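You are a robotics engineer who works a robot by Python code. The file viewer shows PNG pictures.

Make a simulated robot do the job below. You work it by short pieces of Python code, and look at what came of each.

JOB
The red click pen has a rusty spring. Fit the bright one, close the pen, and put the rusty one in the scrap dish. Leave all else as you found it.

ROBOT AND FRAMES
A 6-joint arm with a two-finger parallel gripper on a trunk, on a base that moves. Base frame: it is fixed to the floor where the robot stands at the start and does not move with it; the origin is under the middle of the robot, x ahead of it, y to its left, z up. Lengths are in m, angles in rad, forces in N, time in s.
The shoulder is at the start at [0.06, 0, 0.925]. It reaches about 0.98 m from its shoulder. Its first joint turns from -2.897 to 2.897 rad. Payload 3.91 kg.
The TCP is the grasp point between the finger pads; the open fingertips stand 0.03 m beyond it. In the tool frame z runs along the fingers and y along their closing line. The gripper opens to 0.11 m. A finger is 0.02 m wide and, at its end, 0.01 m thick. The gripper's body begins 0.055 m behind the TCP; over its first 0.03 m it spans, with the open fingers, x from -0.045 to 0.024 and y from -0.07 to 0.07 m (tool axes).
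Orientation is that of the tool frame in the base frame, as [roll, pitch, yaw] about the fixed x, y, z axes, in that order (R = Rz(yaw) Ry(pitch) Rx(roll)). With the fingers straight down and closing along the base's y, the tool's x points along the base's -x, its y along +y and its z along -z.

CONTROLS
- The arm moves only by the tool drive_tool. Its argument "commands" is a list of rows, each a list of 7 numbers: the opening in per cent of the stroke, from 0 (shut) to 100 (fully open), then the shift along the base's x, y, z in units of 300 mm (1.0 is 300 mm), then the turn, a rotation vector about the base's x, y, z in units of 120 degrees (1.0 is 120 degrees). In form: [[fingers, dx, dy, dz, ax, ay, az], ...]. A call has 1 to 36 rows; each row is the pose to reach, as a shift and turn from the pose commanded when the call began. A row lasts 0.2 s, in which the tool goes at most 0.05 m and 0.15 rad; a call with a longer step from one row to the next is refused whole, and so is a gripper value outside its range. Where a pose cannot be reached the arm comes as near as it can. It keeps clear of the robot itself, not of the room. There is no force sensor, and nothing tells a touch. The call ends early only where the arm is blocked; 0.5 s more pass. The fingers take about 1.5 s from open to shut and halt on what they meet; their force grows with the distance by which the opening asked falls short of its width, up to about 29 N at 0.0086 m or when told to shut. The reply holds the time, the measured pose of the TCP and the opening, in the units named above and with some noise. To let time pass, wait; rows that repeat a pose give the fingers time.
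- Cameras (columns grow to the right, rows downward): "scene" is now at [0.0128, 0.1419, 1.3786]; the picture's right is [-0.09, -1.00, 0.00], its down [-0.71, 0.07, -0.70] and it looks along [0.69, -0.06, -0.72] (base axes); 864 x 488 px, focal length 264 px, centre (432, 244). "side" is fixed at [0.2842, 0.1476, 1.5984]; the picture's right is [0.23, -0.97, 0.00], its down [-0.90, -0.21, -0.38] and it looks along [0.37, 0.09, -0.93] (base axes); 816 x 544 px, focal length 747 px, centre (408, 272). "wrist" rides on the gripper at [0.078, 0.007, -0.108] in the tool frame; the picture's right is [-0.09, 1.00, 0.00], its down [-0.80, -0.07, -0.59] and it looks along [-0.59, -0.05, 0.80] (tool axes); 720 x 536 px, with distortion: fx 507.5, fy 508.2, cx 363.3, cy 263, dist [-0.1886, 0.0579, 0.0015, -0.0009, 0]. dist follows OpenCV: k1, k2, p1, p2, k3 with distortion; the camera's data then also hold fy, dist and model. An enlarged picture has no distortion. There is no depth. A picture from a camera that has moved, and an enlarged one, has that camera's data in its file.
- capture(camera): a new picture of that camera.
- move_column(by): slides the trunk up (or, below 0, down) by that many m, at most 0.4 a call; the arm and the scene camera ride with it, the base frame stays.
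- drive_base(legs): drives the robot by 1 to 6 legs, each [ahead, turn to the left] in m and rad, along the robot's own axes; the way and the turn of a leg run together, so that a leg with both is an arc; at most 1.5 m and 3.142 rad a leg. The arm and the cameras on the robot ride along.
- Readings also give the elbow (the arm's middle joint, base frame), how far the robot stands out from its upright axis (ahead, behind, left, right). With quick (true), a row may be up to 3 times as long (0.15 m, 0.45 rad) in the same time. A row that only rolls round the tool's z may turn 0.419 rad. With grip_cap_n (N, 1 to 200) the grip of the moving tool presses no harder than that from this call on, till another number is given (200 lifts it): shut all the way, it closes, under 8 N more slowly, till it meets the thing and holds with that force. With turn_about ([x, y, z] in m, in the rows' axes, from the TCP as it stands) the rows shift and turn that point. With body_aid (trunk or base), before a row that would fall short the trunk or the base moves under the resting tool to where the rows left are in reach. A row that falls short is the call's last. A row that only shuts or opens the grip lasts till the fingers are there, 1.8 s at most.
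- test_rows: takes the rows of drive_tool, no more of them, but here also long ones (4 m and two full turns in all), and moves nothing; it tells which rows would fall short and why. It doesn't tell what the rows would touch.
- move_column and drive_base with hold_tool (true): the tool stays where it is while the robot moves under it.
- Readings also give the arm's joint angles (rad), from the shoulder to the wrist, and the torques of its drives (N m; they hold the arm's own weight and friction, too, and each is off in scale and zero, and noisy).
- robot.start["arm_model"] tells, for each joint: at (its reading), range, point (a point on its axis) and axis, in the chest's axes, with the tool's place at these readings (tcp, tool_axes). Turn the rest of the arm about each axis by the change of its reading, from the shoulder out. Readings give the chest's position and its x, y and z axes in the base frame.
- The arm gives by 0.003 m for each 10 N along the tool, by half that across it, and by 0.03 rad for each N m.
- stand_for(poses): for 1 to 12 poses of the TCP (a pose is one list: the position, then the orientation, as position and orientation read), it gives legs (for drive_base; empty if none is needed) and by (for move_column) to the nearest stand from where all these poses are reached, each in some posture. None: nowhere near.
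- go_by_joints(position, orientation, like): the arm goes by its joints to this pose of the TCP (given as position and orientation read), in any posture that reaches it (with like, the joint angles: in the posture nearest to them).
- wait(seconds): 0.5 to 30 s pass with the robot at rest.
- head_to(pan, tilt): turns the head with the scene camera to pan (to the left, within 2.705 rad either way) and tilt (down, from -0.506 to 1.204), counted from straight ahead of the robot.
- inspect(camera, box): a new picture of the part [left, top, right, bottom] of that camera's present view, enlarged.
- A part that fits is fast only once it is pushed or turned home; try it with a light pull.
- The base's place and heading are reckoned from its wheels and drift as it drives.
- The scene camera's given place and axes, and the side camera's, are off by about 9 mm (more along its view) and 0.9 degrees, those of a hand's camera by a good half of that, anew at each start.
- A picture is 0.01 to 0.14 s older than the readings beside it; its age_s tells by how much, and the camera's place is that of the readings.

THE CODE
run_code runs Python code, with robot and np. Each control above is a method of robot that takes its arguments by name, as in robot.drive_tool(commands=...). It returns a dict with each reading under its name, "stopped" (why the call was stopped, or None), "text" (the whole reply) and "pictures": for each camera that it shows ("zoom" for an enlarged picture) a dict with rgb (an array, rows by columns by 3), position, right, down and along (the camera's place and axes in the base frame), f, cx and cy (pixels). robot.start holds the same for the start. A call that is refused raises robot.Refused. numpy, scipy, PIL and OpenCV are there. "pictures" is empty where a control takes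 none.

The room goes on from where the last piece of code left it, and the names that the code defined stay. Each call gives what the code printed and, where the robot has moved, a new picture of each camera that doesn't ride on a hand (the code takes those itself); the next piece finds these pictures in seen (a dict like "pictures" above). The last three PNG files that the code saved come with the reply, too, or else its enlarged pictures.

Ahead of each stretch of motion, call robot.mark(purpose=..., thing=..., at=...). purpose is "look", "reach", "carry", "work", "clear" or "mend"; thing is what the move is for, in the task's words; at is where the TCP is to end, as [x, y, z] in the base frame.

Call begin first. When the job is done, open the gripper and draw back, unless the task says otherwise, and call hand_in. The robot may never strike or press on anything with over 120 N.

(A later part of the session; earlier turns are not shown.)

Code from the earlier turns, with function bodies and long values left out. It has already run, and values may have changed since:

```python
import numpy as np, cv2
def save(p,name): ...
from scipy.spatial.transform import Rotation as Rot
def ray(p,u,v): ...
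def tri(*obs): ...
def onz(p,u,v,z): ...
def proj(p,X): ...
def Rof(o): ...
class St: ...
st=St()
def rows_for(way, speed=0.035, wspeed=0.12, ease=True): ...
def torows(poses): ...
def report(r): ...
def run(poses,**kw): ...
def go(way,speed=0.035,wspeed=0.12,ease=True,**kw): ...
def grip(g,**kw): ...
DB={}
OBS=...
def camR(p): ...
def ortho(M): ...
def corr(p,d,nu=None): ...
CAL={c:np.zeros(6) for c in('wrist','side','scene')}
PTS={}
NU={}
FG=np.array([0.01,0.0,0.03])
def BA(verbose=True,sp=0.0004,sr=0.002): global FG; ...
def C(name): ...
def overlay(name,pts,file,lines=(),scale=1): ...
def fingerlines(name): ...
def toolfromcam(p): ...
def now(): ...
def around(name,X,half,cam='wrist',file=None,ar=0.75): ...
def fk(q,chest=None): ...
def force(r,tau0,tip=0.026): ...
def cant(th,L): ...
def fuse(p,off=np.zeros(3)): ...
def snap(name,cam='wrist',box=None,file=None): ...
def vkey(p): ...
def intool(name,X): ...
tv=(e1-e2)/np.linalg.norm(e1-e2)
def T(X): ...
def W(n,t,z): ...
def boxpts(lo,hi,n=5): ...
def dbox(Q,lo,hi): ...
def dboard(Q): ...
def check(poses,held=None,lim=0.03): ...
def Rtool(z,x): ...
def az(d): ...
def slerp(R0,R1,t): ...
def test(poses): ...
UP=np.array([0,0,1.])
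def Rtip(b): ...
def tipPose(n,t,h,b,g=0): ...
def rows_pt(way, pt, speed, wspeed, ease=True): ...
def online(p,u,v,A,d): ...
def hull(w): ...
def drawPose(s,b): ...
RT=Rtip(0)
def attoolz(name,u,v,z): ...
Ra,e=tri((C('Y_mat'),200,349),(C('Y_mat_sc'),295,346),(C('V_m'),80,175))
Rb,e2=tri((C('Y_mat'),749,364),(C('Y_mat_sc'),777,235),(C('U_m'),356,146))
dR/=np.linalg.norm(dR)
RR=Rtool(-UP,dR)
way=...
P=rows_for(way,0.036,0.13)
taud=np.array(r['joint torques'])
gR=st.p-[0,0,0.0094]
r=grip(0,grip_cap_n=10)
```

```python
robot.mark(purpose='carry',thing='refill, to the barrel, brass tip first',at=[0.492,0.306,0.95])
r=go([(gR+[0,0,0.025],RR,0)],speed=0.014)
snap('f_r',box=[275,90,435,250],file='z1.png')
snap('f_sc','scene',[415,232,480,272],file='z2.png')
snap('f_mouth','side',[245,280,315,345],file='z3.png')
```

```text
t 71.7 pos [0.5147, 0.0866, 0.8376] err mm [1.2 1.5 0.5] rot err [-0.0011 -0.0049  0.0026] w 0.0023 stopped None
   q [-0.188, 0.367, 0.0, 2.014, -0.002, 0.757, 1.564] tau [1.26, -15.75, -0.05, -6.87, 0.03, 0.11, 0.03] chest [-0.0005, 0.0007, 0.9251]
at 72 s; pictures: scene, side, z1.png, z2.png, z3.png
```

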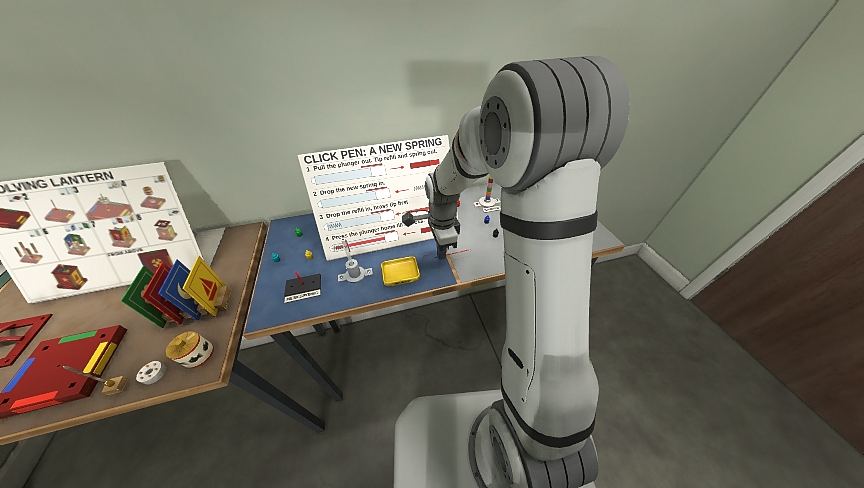

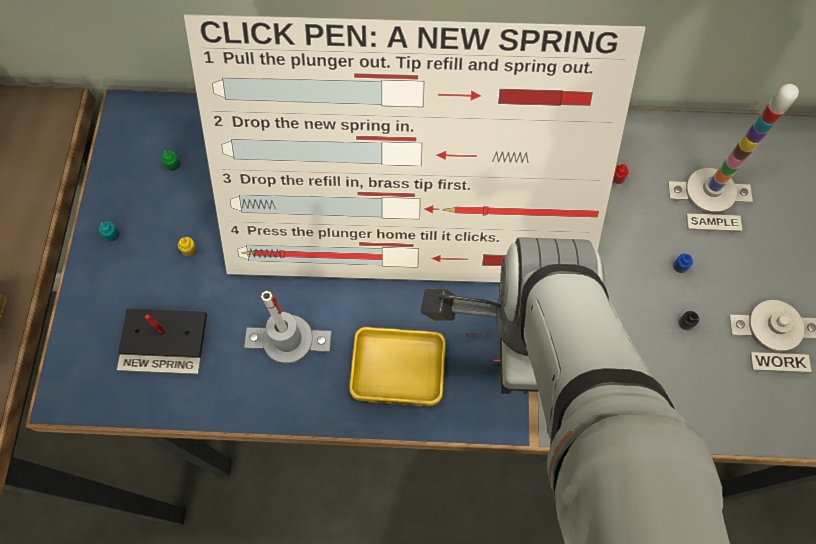

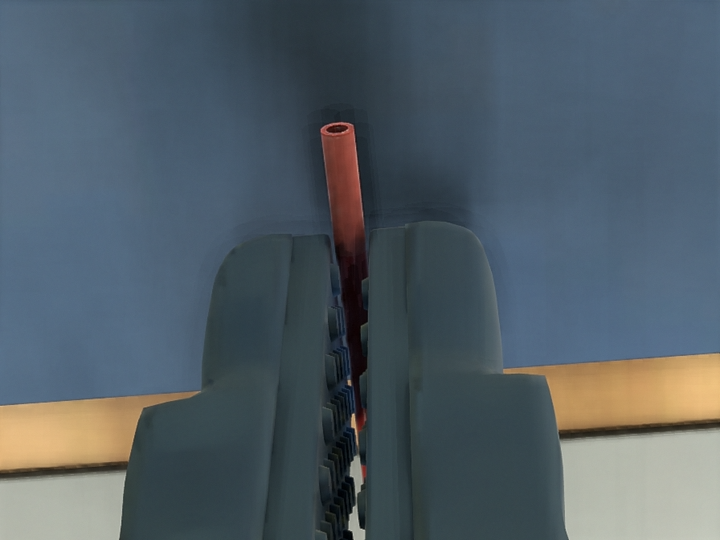

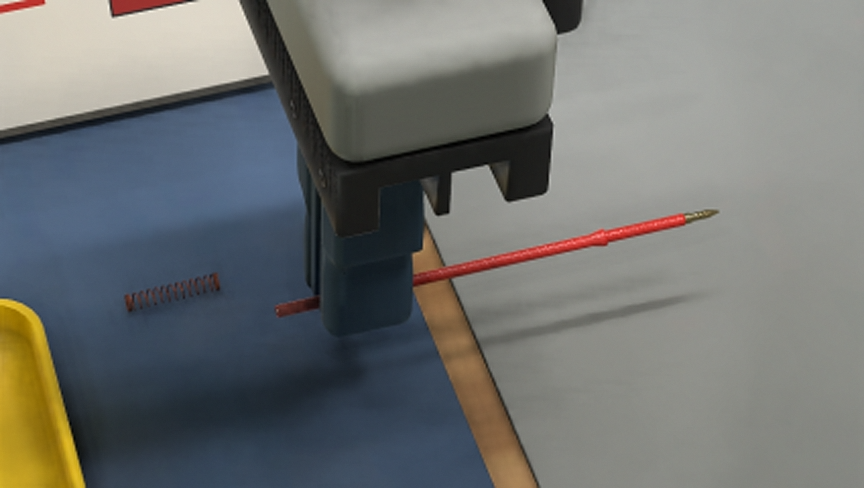

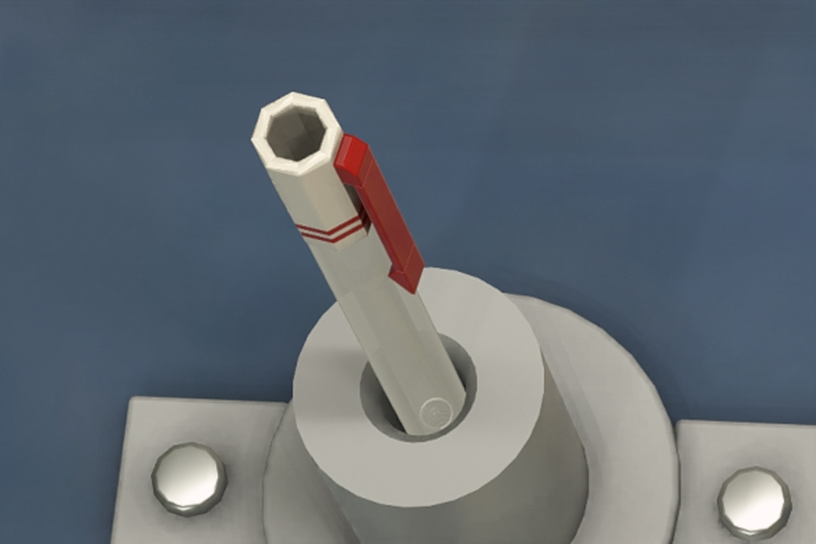

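```python
M2=onz(C('f_mouth'),296,134,PTS['MO'][2])+(PTS['MO']-onz(C('M_mouth'),284,134,PTS['MO'][2])); print(M2)
rtT=np.array([-0.093,0.0002,0.0273])
heldR=np.array([[x,0,0.028] for x in np.linspace(-0.093,0.019,12)])
RI=Rtip(-90)
def pp(X,R,g=0): return (np.array(X)-R@rtT,R,g)
way=[pp(W(0.088,-0.30,0.85),Rtip(-8)),pp(W(0.095,-0.17,0.915),Rtip(-42)),pp(W(0.104,-0.05,0.95),Rtip(-78)),pp(M2+[0,0,0.022],RI),pp(M2+[0,0,0.008],RI)]
P=rows_pt(way,rtT,0.034,0.13); print(len(P)); check(P,heldR); test(P)
print(max(np.linalg.norm(a[0]-b[0]) for a,b in zip(P[1:],P)))
robot.mark(purpose='carry',thing='refill, into the barrel, brass tip first',at=list(pp(M2-[0,0,0.078],RI)[0]))
r=run(P)
around('g_sc',M2+[0,0,0.02],34,cam='scene',file='z1.png')
snap('g_side','side',[215,235,335,325],file='z2.png')
snap('wg',file='z3.png')
```

```text
[0.4877 0.3339 0.9241]
16
close: {('held', 'pen'): (0.0071, 15)}
every row is in reach
0.03374903272531454
t 75.3 pos [0.493, 0.3084, 1.0244] err mm [ 0.4  1.3 -0.7] rot err [-0.0002  0.0001  0.0008] w 0.0023 stopped None
   q [-0.222, 0.436, 0.0, 1.96, 1.597, 1.548, 0.744] tau [0.73, -17.69, 0.14, -7.15, 0.73, 0.87, 0.09] chest [-0.0004, 0.0009, 0.9252]
at 75 s; pictures: scene, side, z1.png, z2.png, z3.png
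```

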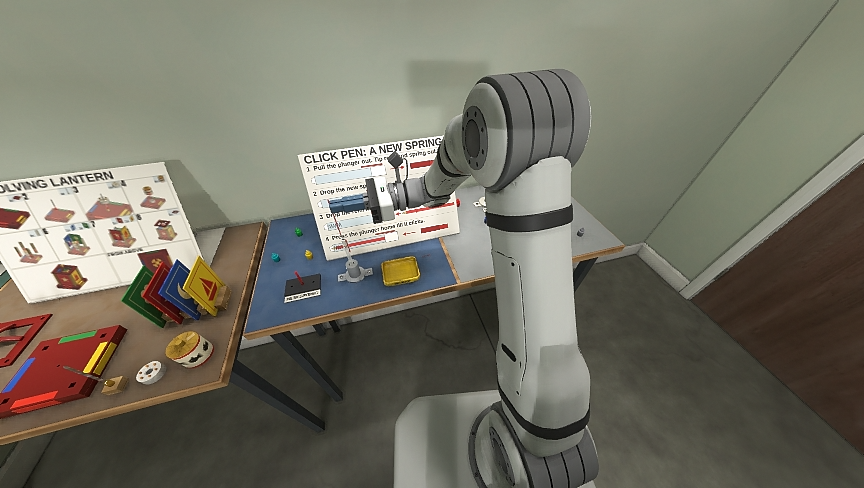

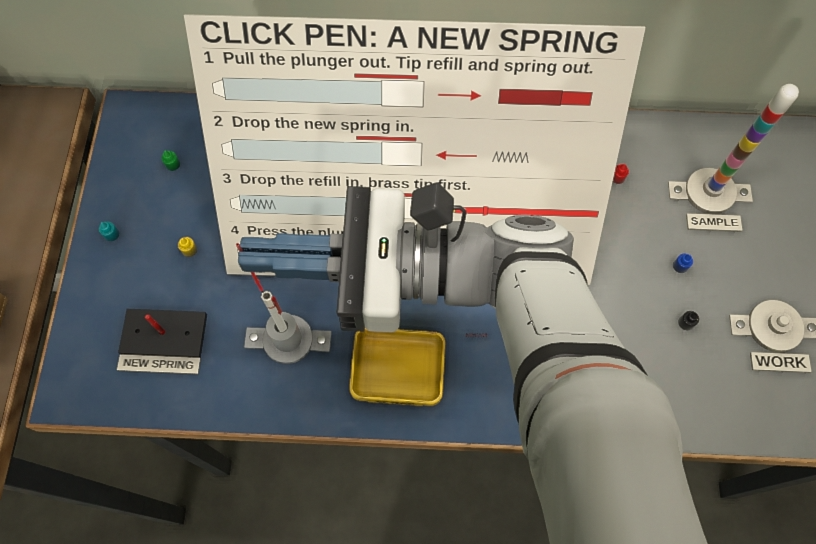

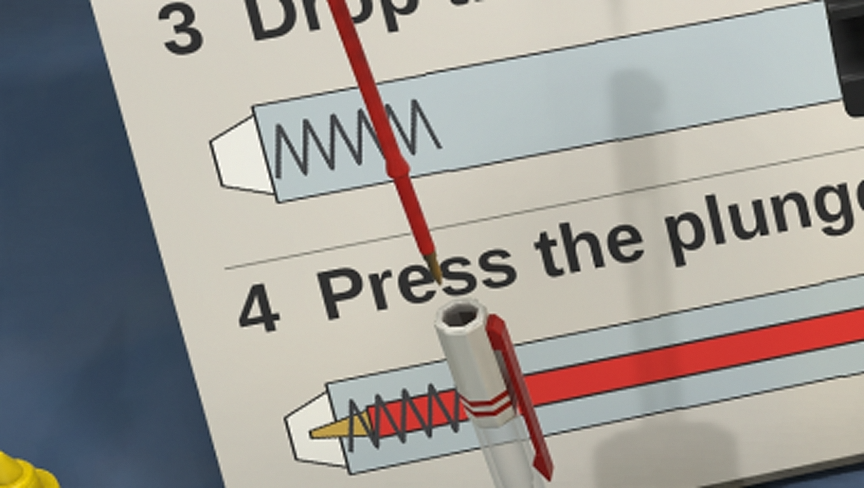

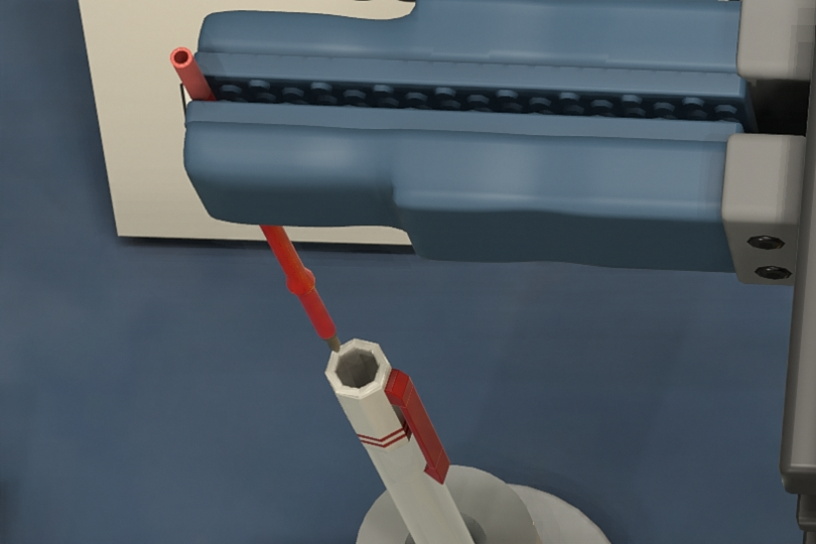

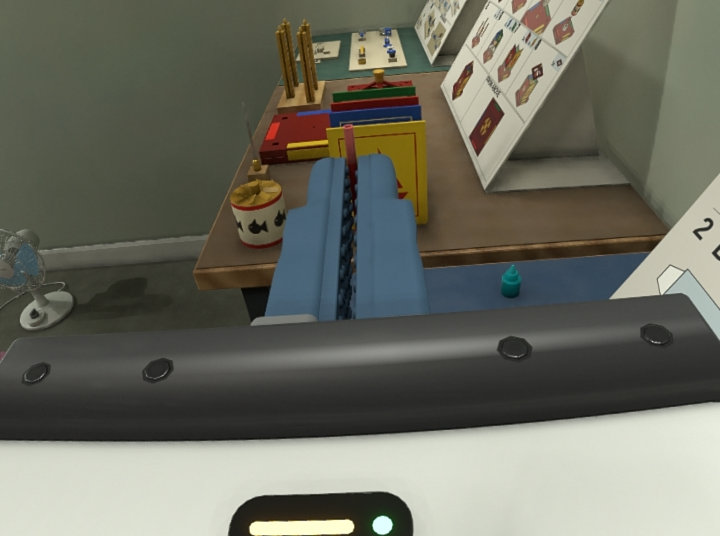

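```python
Xt,e=tri((C('g_sc'),440,284),(C('g_side'),338,353)); Xc,e1=tri((C('g_sc'),397,168),(C('g_side'),300,281)); Xm,e2=tri((C('g_sc'),461,315.5),(C('g_side'),358,368.5))
print(Xt,e,intool('g_side',Xt)); print(Xc,e1); print(Xm,e2); print('d',Xm-Xt, 'rear',tri((C('g_side'),181,57),(C('wg'),349,127)))
```

```text
[0.4865 0.335  0.9338] [0.0, 0.0] [-0.091  -0.0008  0.0283]
[0.4868 0.3355 0.9636] [0.0001, 0.0001]
[0.4879 0.3338 0.9238] [0.0002, 0.0002]
d [ 0.0014 -0.0012 -0.01  ] rear (array([0.4871, 0.3369, 1.044 ]), [0.0001, 0.0001])
at 75 s; pictures: none, as the robot has not moved
```

```python
tauG=np.array(r['joint torques'])
rtT=np.array([-0.091,-0.0005,0.0283]); tip0=st.p+st.R@rtT
R2=Rot.from_rotvec([np.radians(1.1),np.radians(0.2),0]).as_matrix()@RI
a=tip0+np.array([0.0014,-0.0012,-0.005]); b=a+np.array([-0.0006,0.0003,-0.081])
P=rows_pt([pp(a,R2),pp(a+(b-a)*0.1,R2)],rtT,0.006,0.02,ease=False)+[pp(a+(b-a)*s,R2) for s in(0.22,0.37,0.53,0.69,0.83,0.94,1.0)]
robot.mark(purpose='carry',thing='refill, into the barrel, brass tip first',at=list(P[-1][0]))
r=run(P); print(force(r,tauG))
around('h_sc',M2-[0,0,0.03],45,cam='scene',file='z1.png')
snap('h_side','side',[225,255,345,345],file='z2.png')
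```

```text
t 77.6 pos [0.4933, 0.3061, 0.939] err mm [-0.4  1.7  0.5] rot err [ 0.0015 -0.0014  0.0018] w 0.0023 stopped None
   q [-0.216, 0.607, 0.0, 1.991, 1.606, 1.574, 0.541] tau [0.63, -19.59, 0.04, -5.69, 0.73, 0.91, -0.01] chest [-0.0005, 0.0008, 0.9251]
[-0.3729 -0.1864  0.1285]
at 78 s; pictures: scene, side, z1.png, z2.png
```

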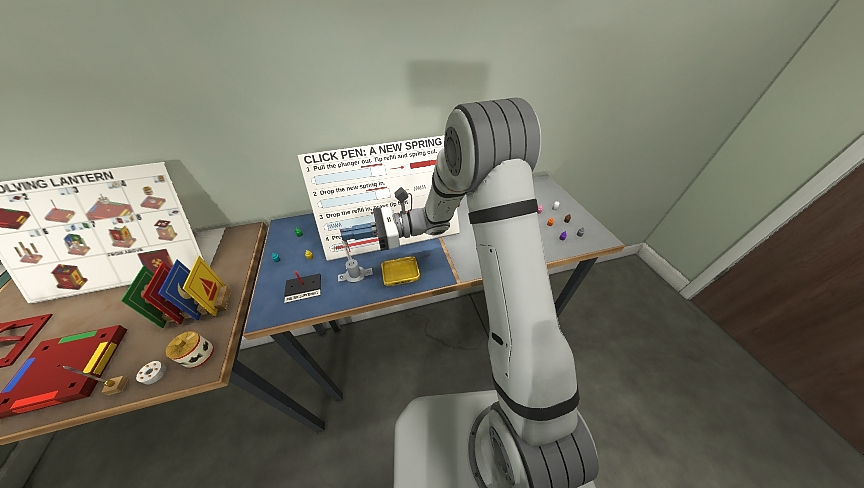

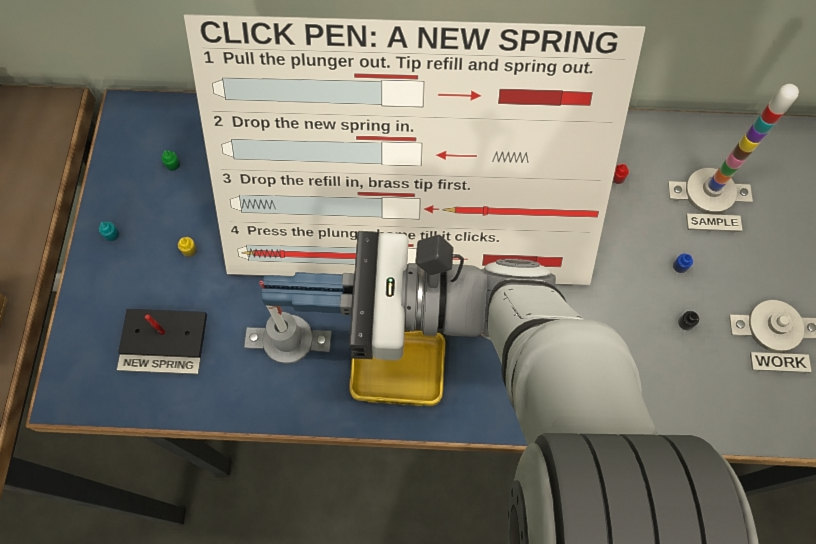

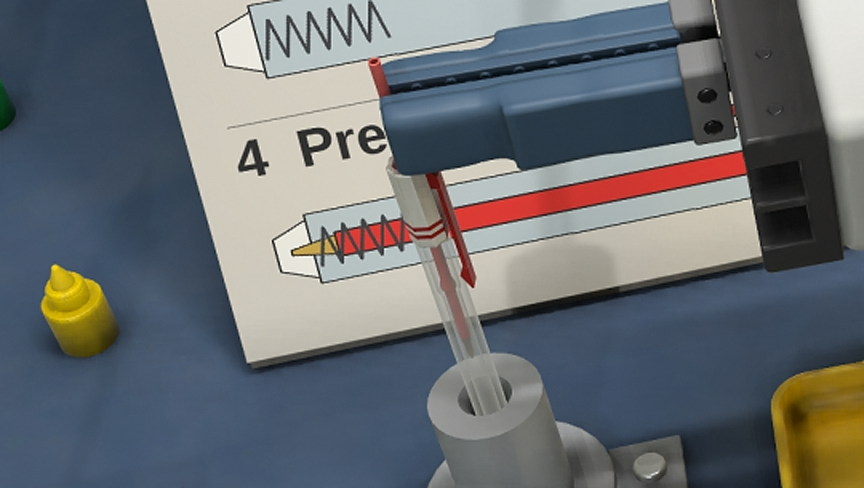

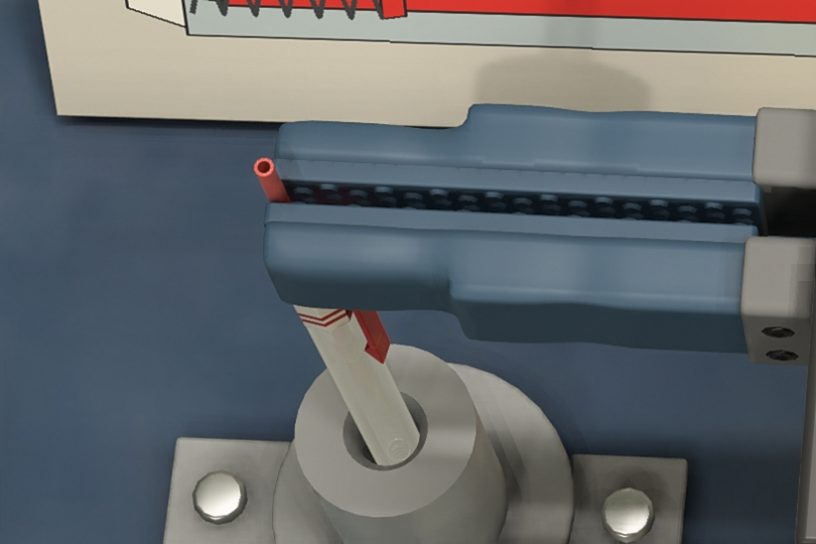

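```python
robot.mark(purpose='clear',thing='refill, dropped into the barrel',at=list(st.p))
r=grip(14)
around('i_sc',M2-[0,0,0.03],45,cam='scene',file='z1.png')
snap('i_side','side',[225,255,345,345],file='z2.png')
snap('i_w',box=[290,190,440,320],file='z3.png')
```

```text
t 78.4 pos [0.4935, 0.3062, 0.9387] err mm [-0.2  1.8  0.2] rot err [ 0.0015 -0.0013 -0.0022] w 0.0152 stopped None
   q [-0.216, 0.607, 0.0, 1.991, 1.607, 1.573, 0.541] tau [0.85, -19.24, -0.07, -5.65, 0.67, 1.0, 0.05] chest [-0.0005, 0.0008, 0.9251]
at 79 s; pictures: scene, side, z1.png, z2.png, z3.png
```

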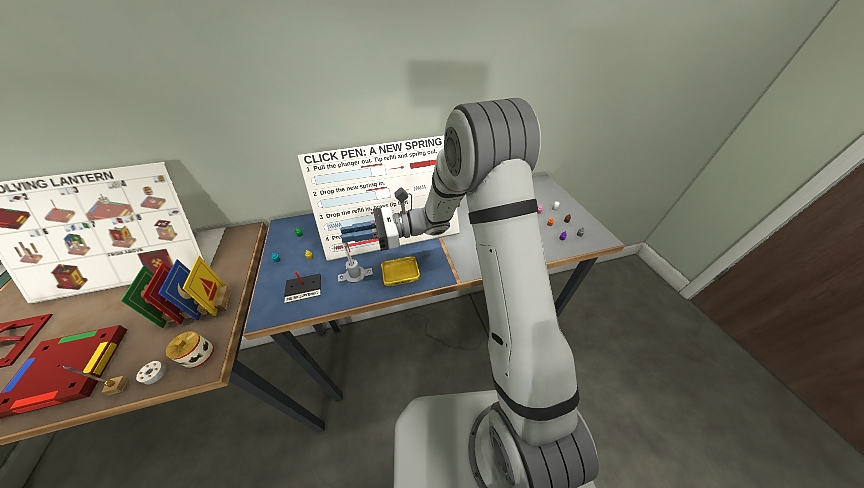

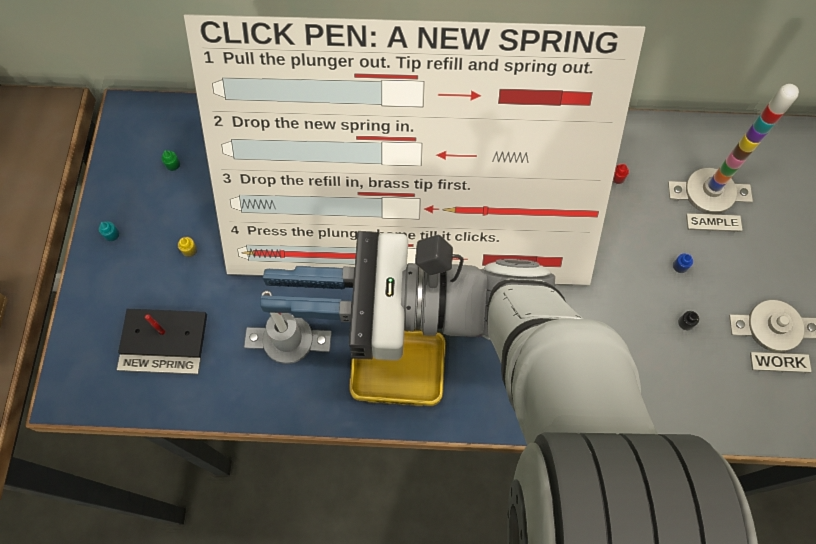

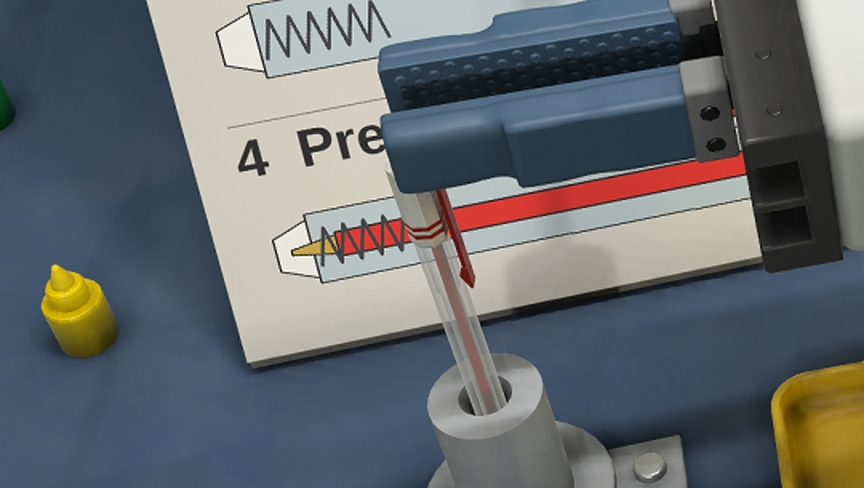

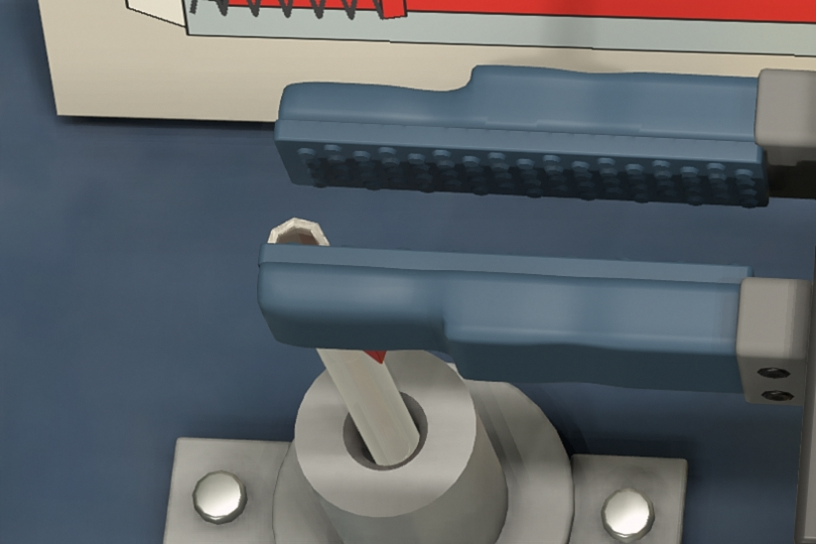

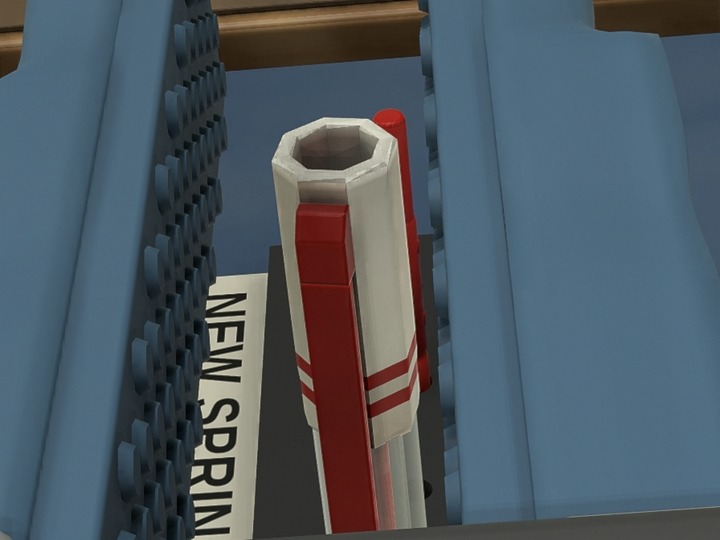

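```python
pk=PTS['PK'].copy(); print(pk)
prePl=pk+[0,0,0.0296+0.009]
way=[(st.p+[0,0,0.03],slerp(st.R,RT,0.08),14),(W(0.104,0.02,1.0),slerp(st.R,RT,0.45),14),(W(0.106,0.095,0.985),slerp(st.R,RT,0.85),14),(prePl+[0,0,0.04],RT,14),(prePl,RT,14)]
P=rows_for(way,0.036,0.135); print(len(P)); check(P)
robot.mark(purpose='reach',thing='plunger',at=list(pk+[0,0,0.0226]))
r=run(P)
snap('j_p',box=[285,100,435,220],file='z1.png')
around('j_sc',pk-[0,0,0.015],34,cam='scene',file='z2.png')
snap('j_mouth','side',[245,280,315,345],file='z3.png')
```

```text
[0.462  0.4715 0.8438]
16
close: {('finger', 'pen'): (0.0166, 0), ('finger', 'plunger'): (0.0096, 15)}
t 82.8 pos [0.4617, 0.4736, 0.8832] err mm [-0.3  2.1  0.8] rot err [-0.0011  0.0004 -0.0048] w 0.0152 stopped None
   q [-0.866, 0.653, 0.0, 1.381, 0.002, 1.11, 2.251] tau [0.91, -22.73, 0.21, -8.04, 0.14, -0.09, 0.02] chest [-0.0007, 0.0007, 0.9252]
at 83 s; pictures: scene, side, z1.png, z2.png, z3.png
```

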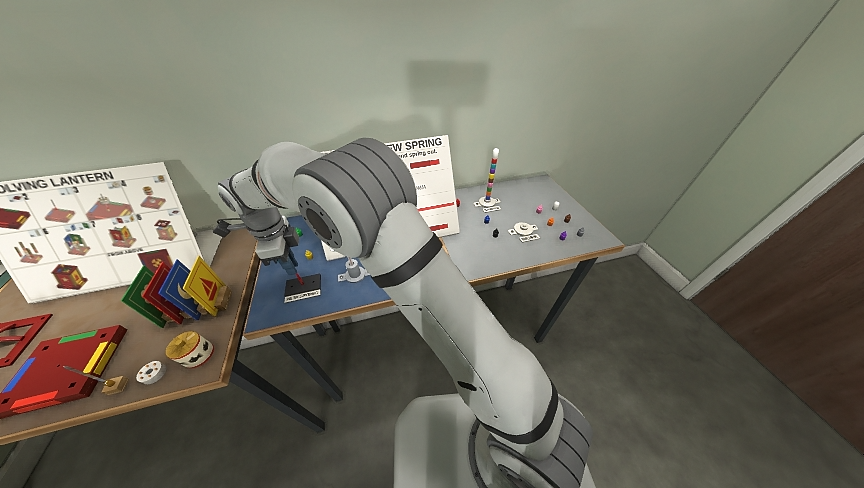

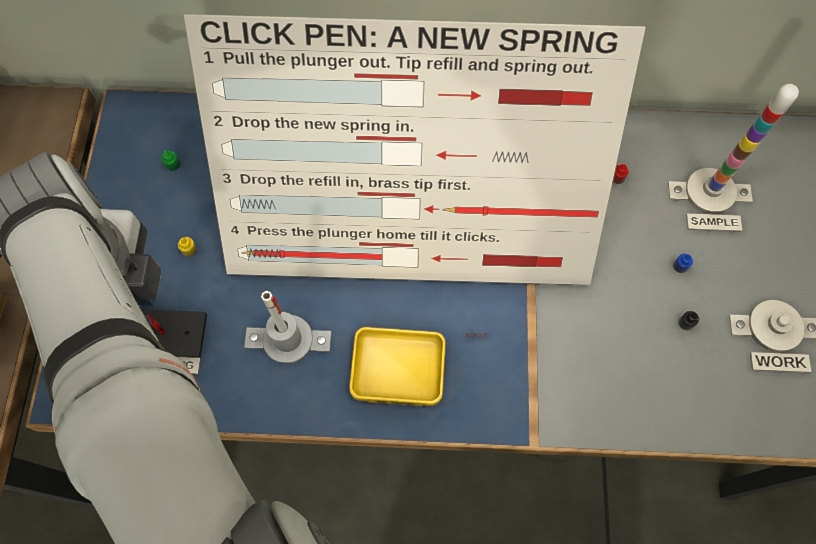

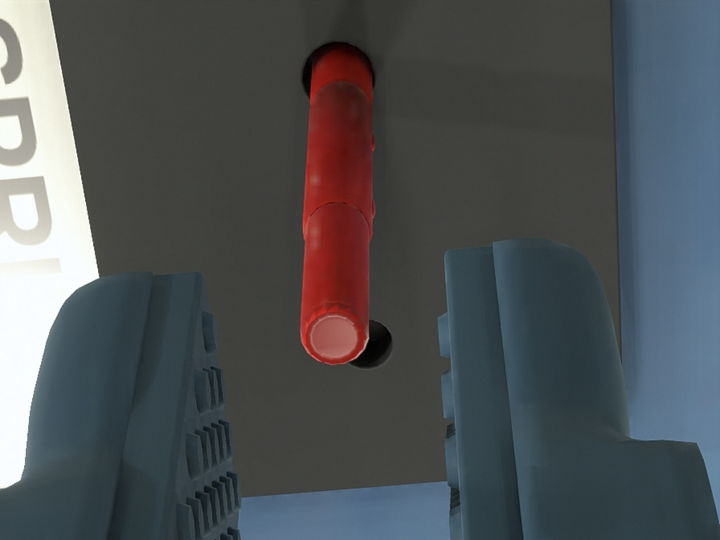

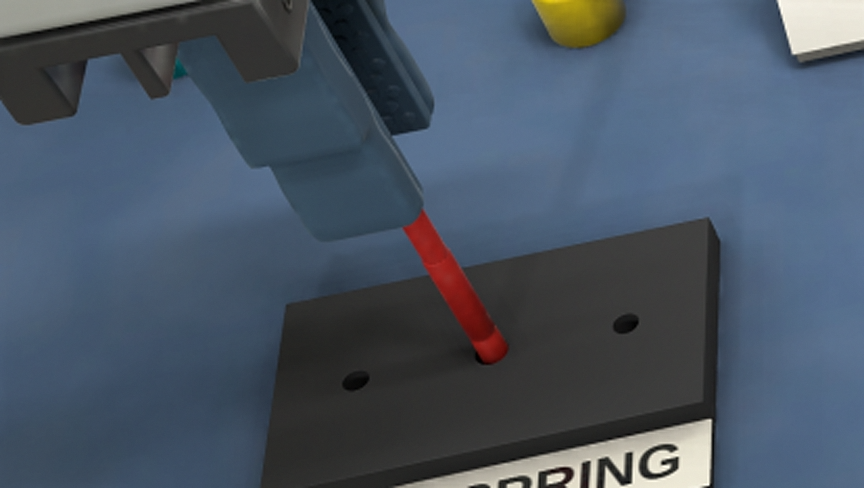

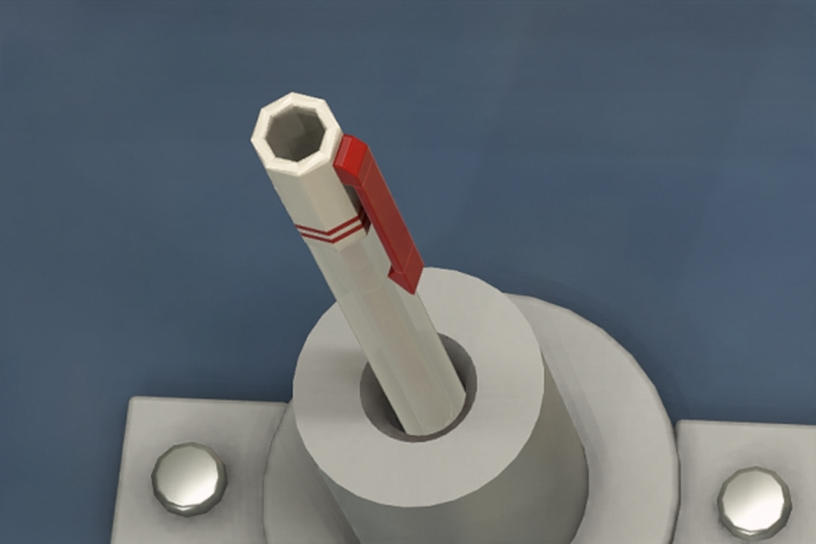

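```python
zt=intool('j_p',pk); c=attoolz('j_p',334,336,zt[2]); print(zt,c)
gP=st.p+RT@np.array([c[0],c[1],c[2]-0.0226])
robot.mark(purpose='reach',thing='plunger',at=list(gP))
r=go([(gP,RT,11)],speed=0.01)
r=grip(0,grip_cap_n=200)
snap('k_p',box=[285,100,435,220],file='z3.png')
plT=np.array([0,0,0.0226+0.0578])
tg=M2-RT@plT
way=[(gP+[0,0,0.02],RT,0),(gP+[0,0,0.07],RT,0),(W(0.106,0.09,1.0),RT,0),(tg+tv*0.025+[0,0,0.028],RT,0),(tg+[0,0,0.018],RT,0),(tg+[0,0,0.007],RT,0)]
P=rows_for(way,0.033,0.13); print(len(P)); check(P,np.array([plT]))
assert 0.0035<r['width']<0.006
robot.mark(purpose='carry',thing='plunger, into the barrel',at=list(tg-[0,0,0.04]))
r=run(P)
snap('l_p',box=[295,75,425,175],file='z1.png')
around('l_sc',M2+[0,0,0.012],28,cam='scene',file='z2.png')
```

```text
[-0.0019 -0.0009  0.0394] [-0.001  -0.0005  0.0394]
t 83.8 pos [0.4618, 0.4712, 0.866] err mm [0.1 0.8 0.4] rot err [ 0.0011 -0.0004 -0.0048] w 0.0134 stopped None
   q [-0.864, 0.667, 0.0, 1.408, 0.002, 1.068, 2.25] tau [0.69, -23.0, 0.25, -7.88, 0.06, -0.1, 0.02] chest [-0.0006, 0.0008, 0.9252]
t 84.6 pos [0.462, 0.4714, 0.8656] err mm [ 0.3  1.  -0. ] rot err [ 0.0011 -0.0004 -0.0028] w 0.0046 stopped None
   q [-0.864, 0.667, 0.0, 1.407, 0.002, 1.066, 2.25] tau [0.81, -22.94, -0.01, -8.07, 0.07, -0.01, 0.09] chest [-0.0006, 0.0008, 0.9251]
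10
close: {('finger', 'plunger'): (0.0077, 0), ('held', 'table'): (0.0193, 0), ('held', 'plunger'): (-0.0035, 0), ('held', 'block'): (0.0093, 0), ('held', 'pen'): (0.0061, 9)}
t 87.0 pos [0.4881, 0.3337, 1.0098] err mm [ 0.4 -0.2 -1.7] rot err [-0.0011  0.0004 -0.0048] w 0.0046 stopped None
   q [-0.663, 0.363, 0.0, 1.497, 0.002, 1.281, 2.049] tau [0.71, -17.78, 0.08, -8.8, 0.09, -0.03, 0.08] chest [-0.0005, 0.0008, 0.9251]
at 87 s; pictures: scene, side, z3.png, z1.png, z2.png
```

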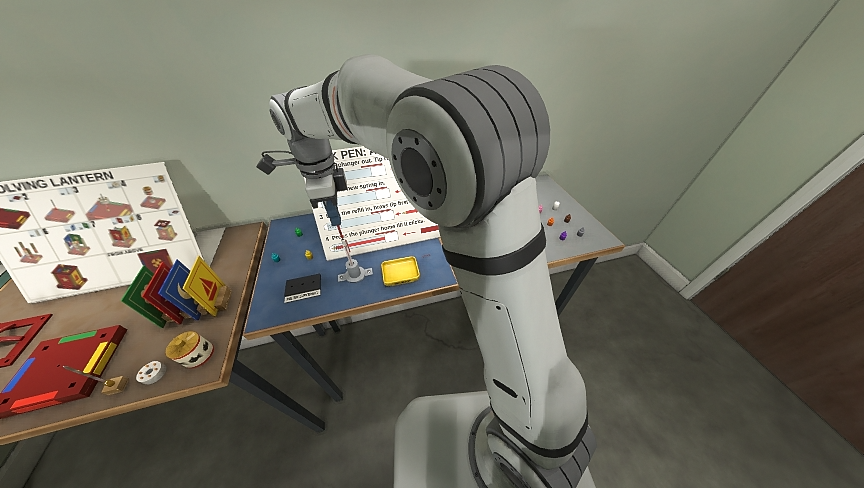

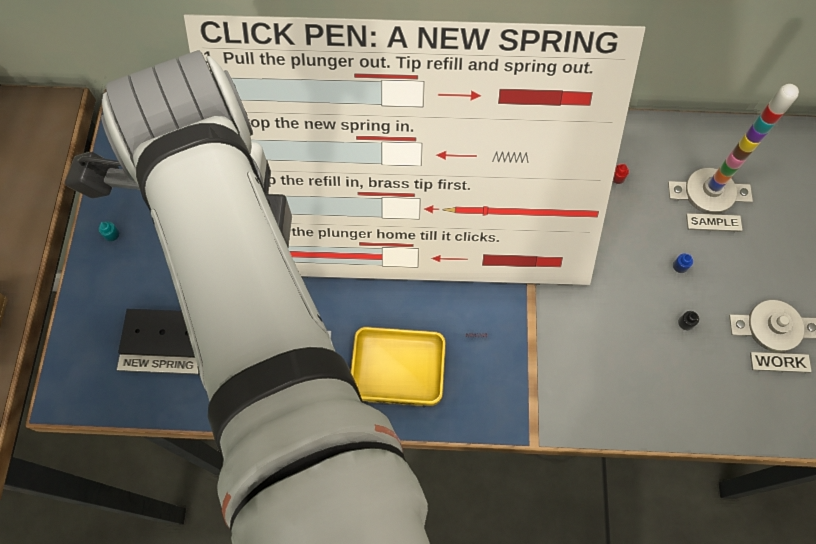

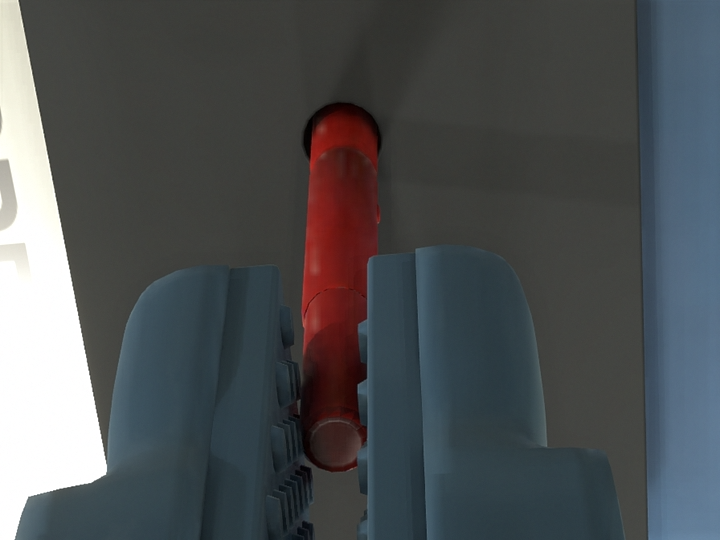

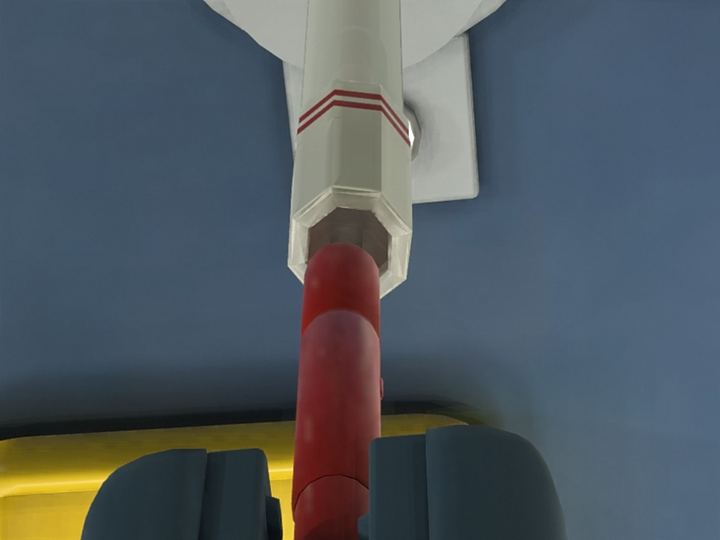

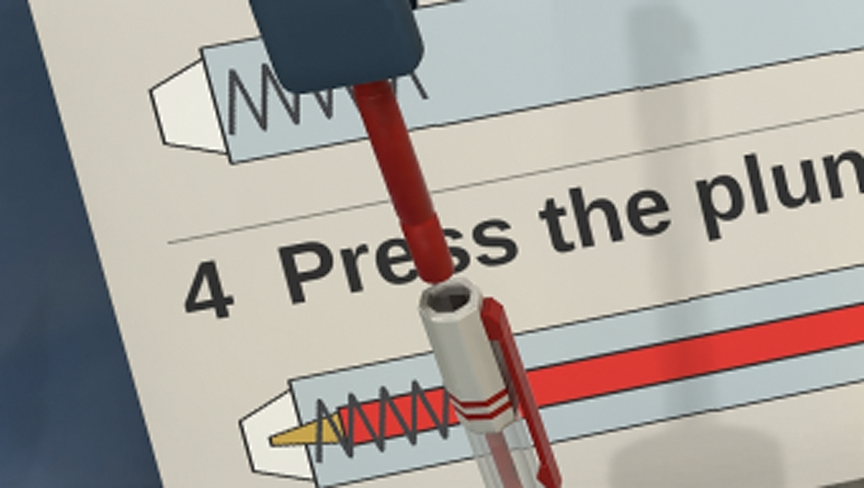

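```python
Xm,e=tri((C('l_p'),350,248),(C('l_sc'),450,297)); Xs,e2=tri((C('l_p'),341.5,274),(C('l_sc'),436,272))
print(Xm,e,intool('l_p',Xm)); print(Xs,e2,intool('l_p',Xs)); print('d',Xm-Xs)
print(attoolz('l_p',341.5,274,0.0804),attoolz('k_p',335,442,0.0226),attoolz('l_p',350,248,0.0874))
Xr=tri((C('l_p'),333,514),(C('l_sc'),372,91)); print(Xr,intool('l_p',Xr[0]))
```

```text
[0.4882 0.3336 0.9243] [0.0002, 0.0002] [-0.0003  0.0005  0.0869]
[0.4875 0.334  0.9307] [0.0003, 0.0003] [ 0.0002 -0.0001  0.0805]
d [ 0.0007 -0.0005 -0.0064]
[-0.      0.0001  0.0804] [-0.0005 -0.0002  0.0226] [-0.0007  0.0006  0.0874]
(array([0.4872, 0.3337, 0.97  ]), [0.0005, 0.0005]) [-0.     -0.0005  0.0411]
at 87 s; pictures: none, as the robot has not moved
```

```python
tauP=np.array(r['joint torques'])
q0=st.p+np.array([0.0007,-0.0005,0]); zH=q0[2]-0.0064-0.0466
def qd(d): return (q0+np.array([-0.0008,0.0005,0])*np.clip((d-0.005)/0.035,0,1)-[0,0,0.0064+d],RT,0)
robot.mark(purpose='work',thing='plunger: press it home in the barrel',at=list(qd(0.0466)[0]))
r=run([qd(d) for d in(-0.003,0.001,0.006,0.012,0.018,0.023)]); F=force(r,tauP); print(F)
around('m_sc',M2-[0,0,0.02],42,cam='scene',file='z1.png')
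if np.linalg.norm(F)<3.0:
    r=run([qd(d) for d in(0.029,0.035,0.040)]); F=force(r,tauP); print(F)
snap('n_p',box=[285,110,425,215],file='z2.png')
around('n_sc',M2-[0,0,0.02],42,cam='scene',file='z3.png')
```

```text
t 88.6 pos [0.4883, 0.3351, 0.9815] err mm [ 0.3  1.4 -0.6] rot err [ 0.0009  0.0008 -0.0028] w 0.0046 stopped None
   q [-0.663, 0.382, 0.0, 1.548, 0.002, 1.213, 2.049] tau [0.91, -18.29, 0.31, -8.21, 0.12, -0.03, 0.05] chest [-0.0005, 0.0008, 0.9252]
[-0.1329  0.0083 -0.4896]
t 90.2 pos [0.4882, 0.3354, 0.965] err mm [ 0.6  1.5 -0.1] rot err [-0.0011  0.0004 -0.0048] w 0.0046 stopped None
   q [-0.665, 0.393, 0.0, 1.578, 0.002, 1.171, 2.051] tau [0.58, -18.48, 0.04, -8.58, 0.05, 0.0, 0.1] chest [-0.0005, 0.0009, 0.9251]
[-0.0677 -0.2362  0.3119]
at 90 s; pictures: scene, side, z1.png, z2.png, z3.png
```

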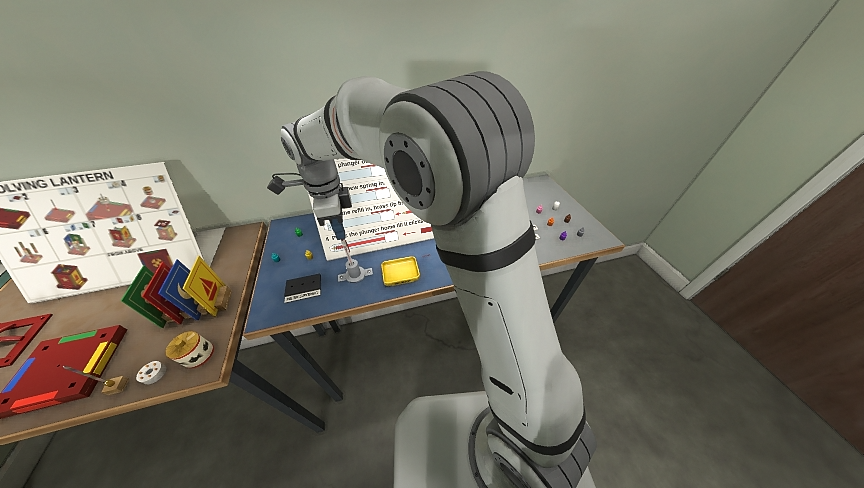

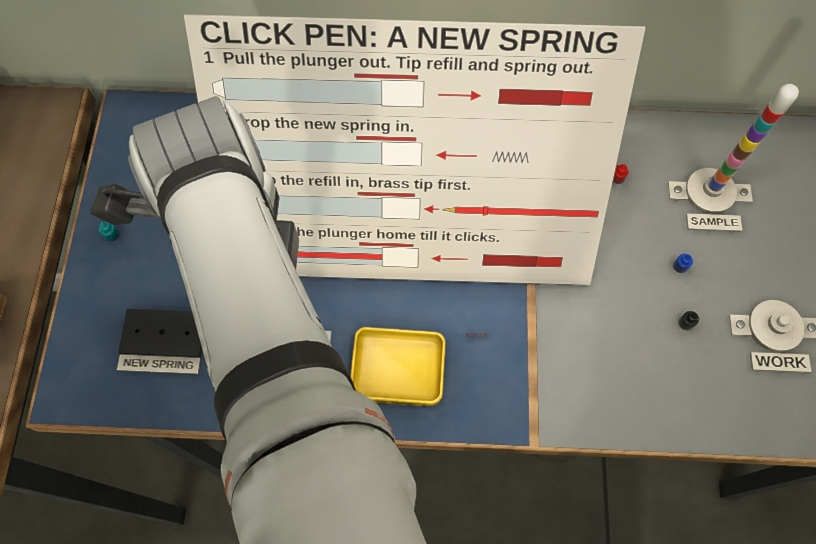

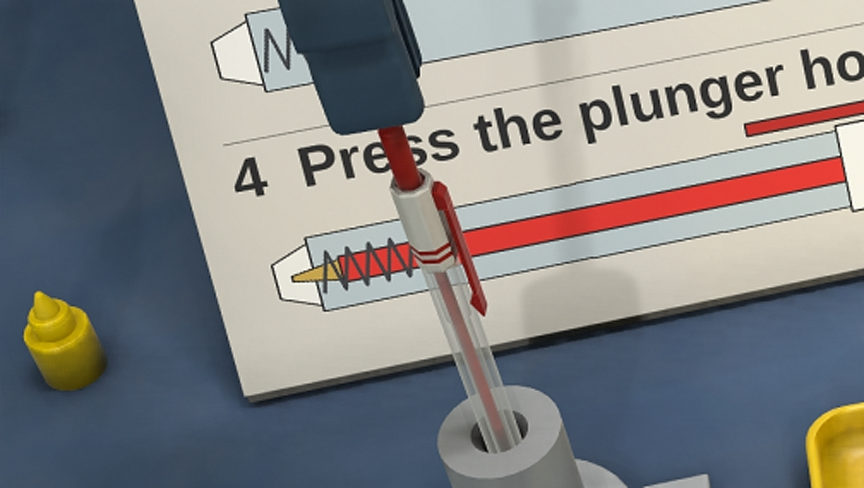

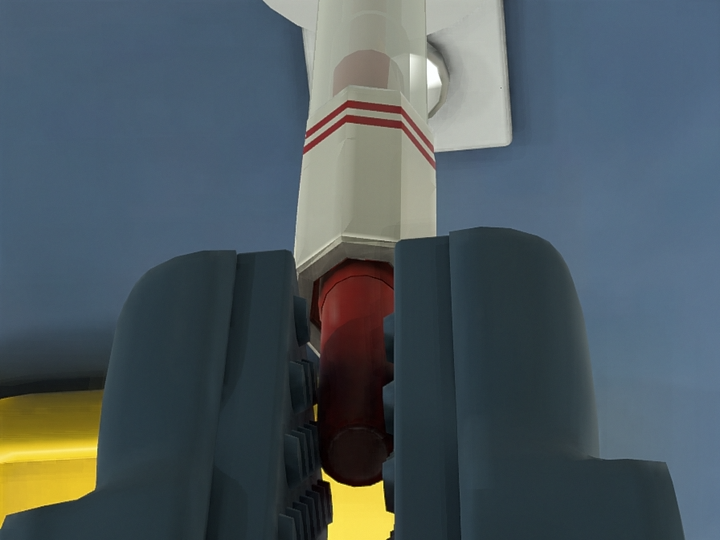

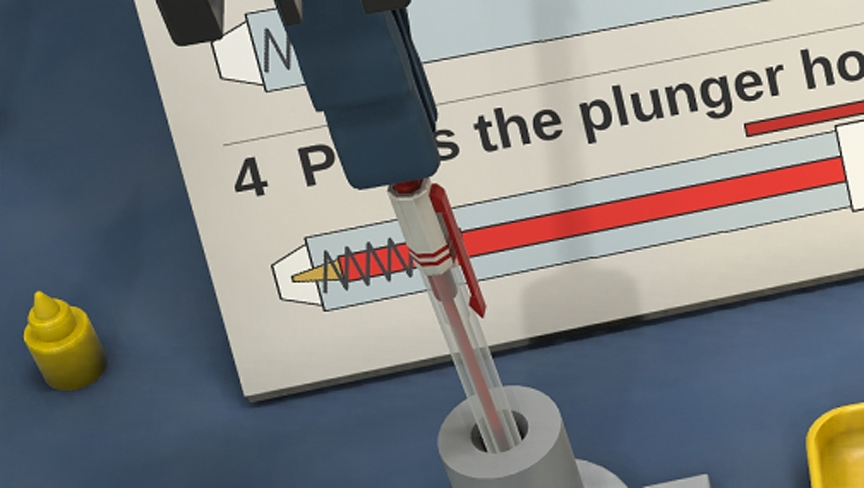

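```python
tauP2=np.array(r['joint torques'])
r=run([qd(d) for d in(0.0435,0.0465,0.049)]); F=force(r,tauP2); print(F)
snap('o_p',box=[285,110,425,215],file='z1.png')
around('o_sc',M2-[0,0,0.02],42,cam='scene',file='z2.png')
save(DB['F_pen'],'z3.png')
```

```text
t 91.0 pos [0.486, 0.3346, 0.9555] err mm [-1.6  0.7 -0.6] rot err [-0.0011  0.0004 -0.0048] w 0.0046 stopped None
   q [-0.663, 0.4, 0.0, 1.595, 0.002, 1.148, 2.051] tau [1.1, -18.96, -0.03, -8.29, -0.01, -0.02, -0.02] chest [-0.0006, 0.0008, 0.9251]
[ 0.2319 -0.2705 -0.0865]
at 91 s; pictures: scene, side, z1.png, z2.png, z3.png
```

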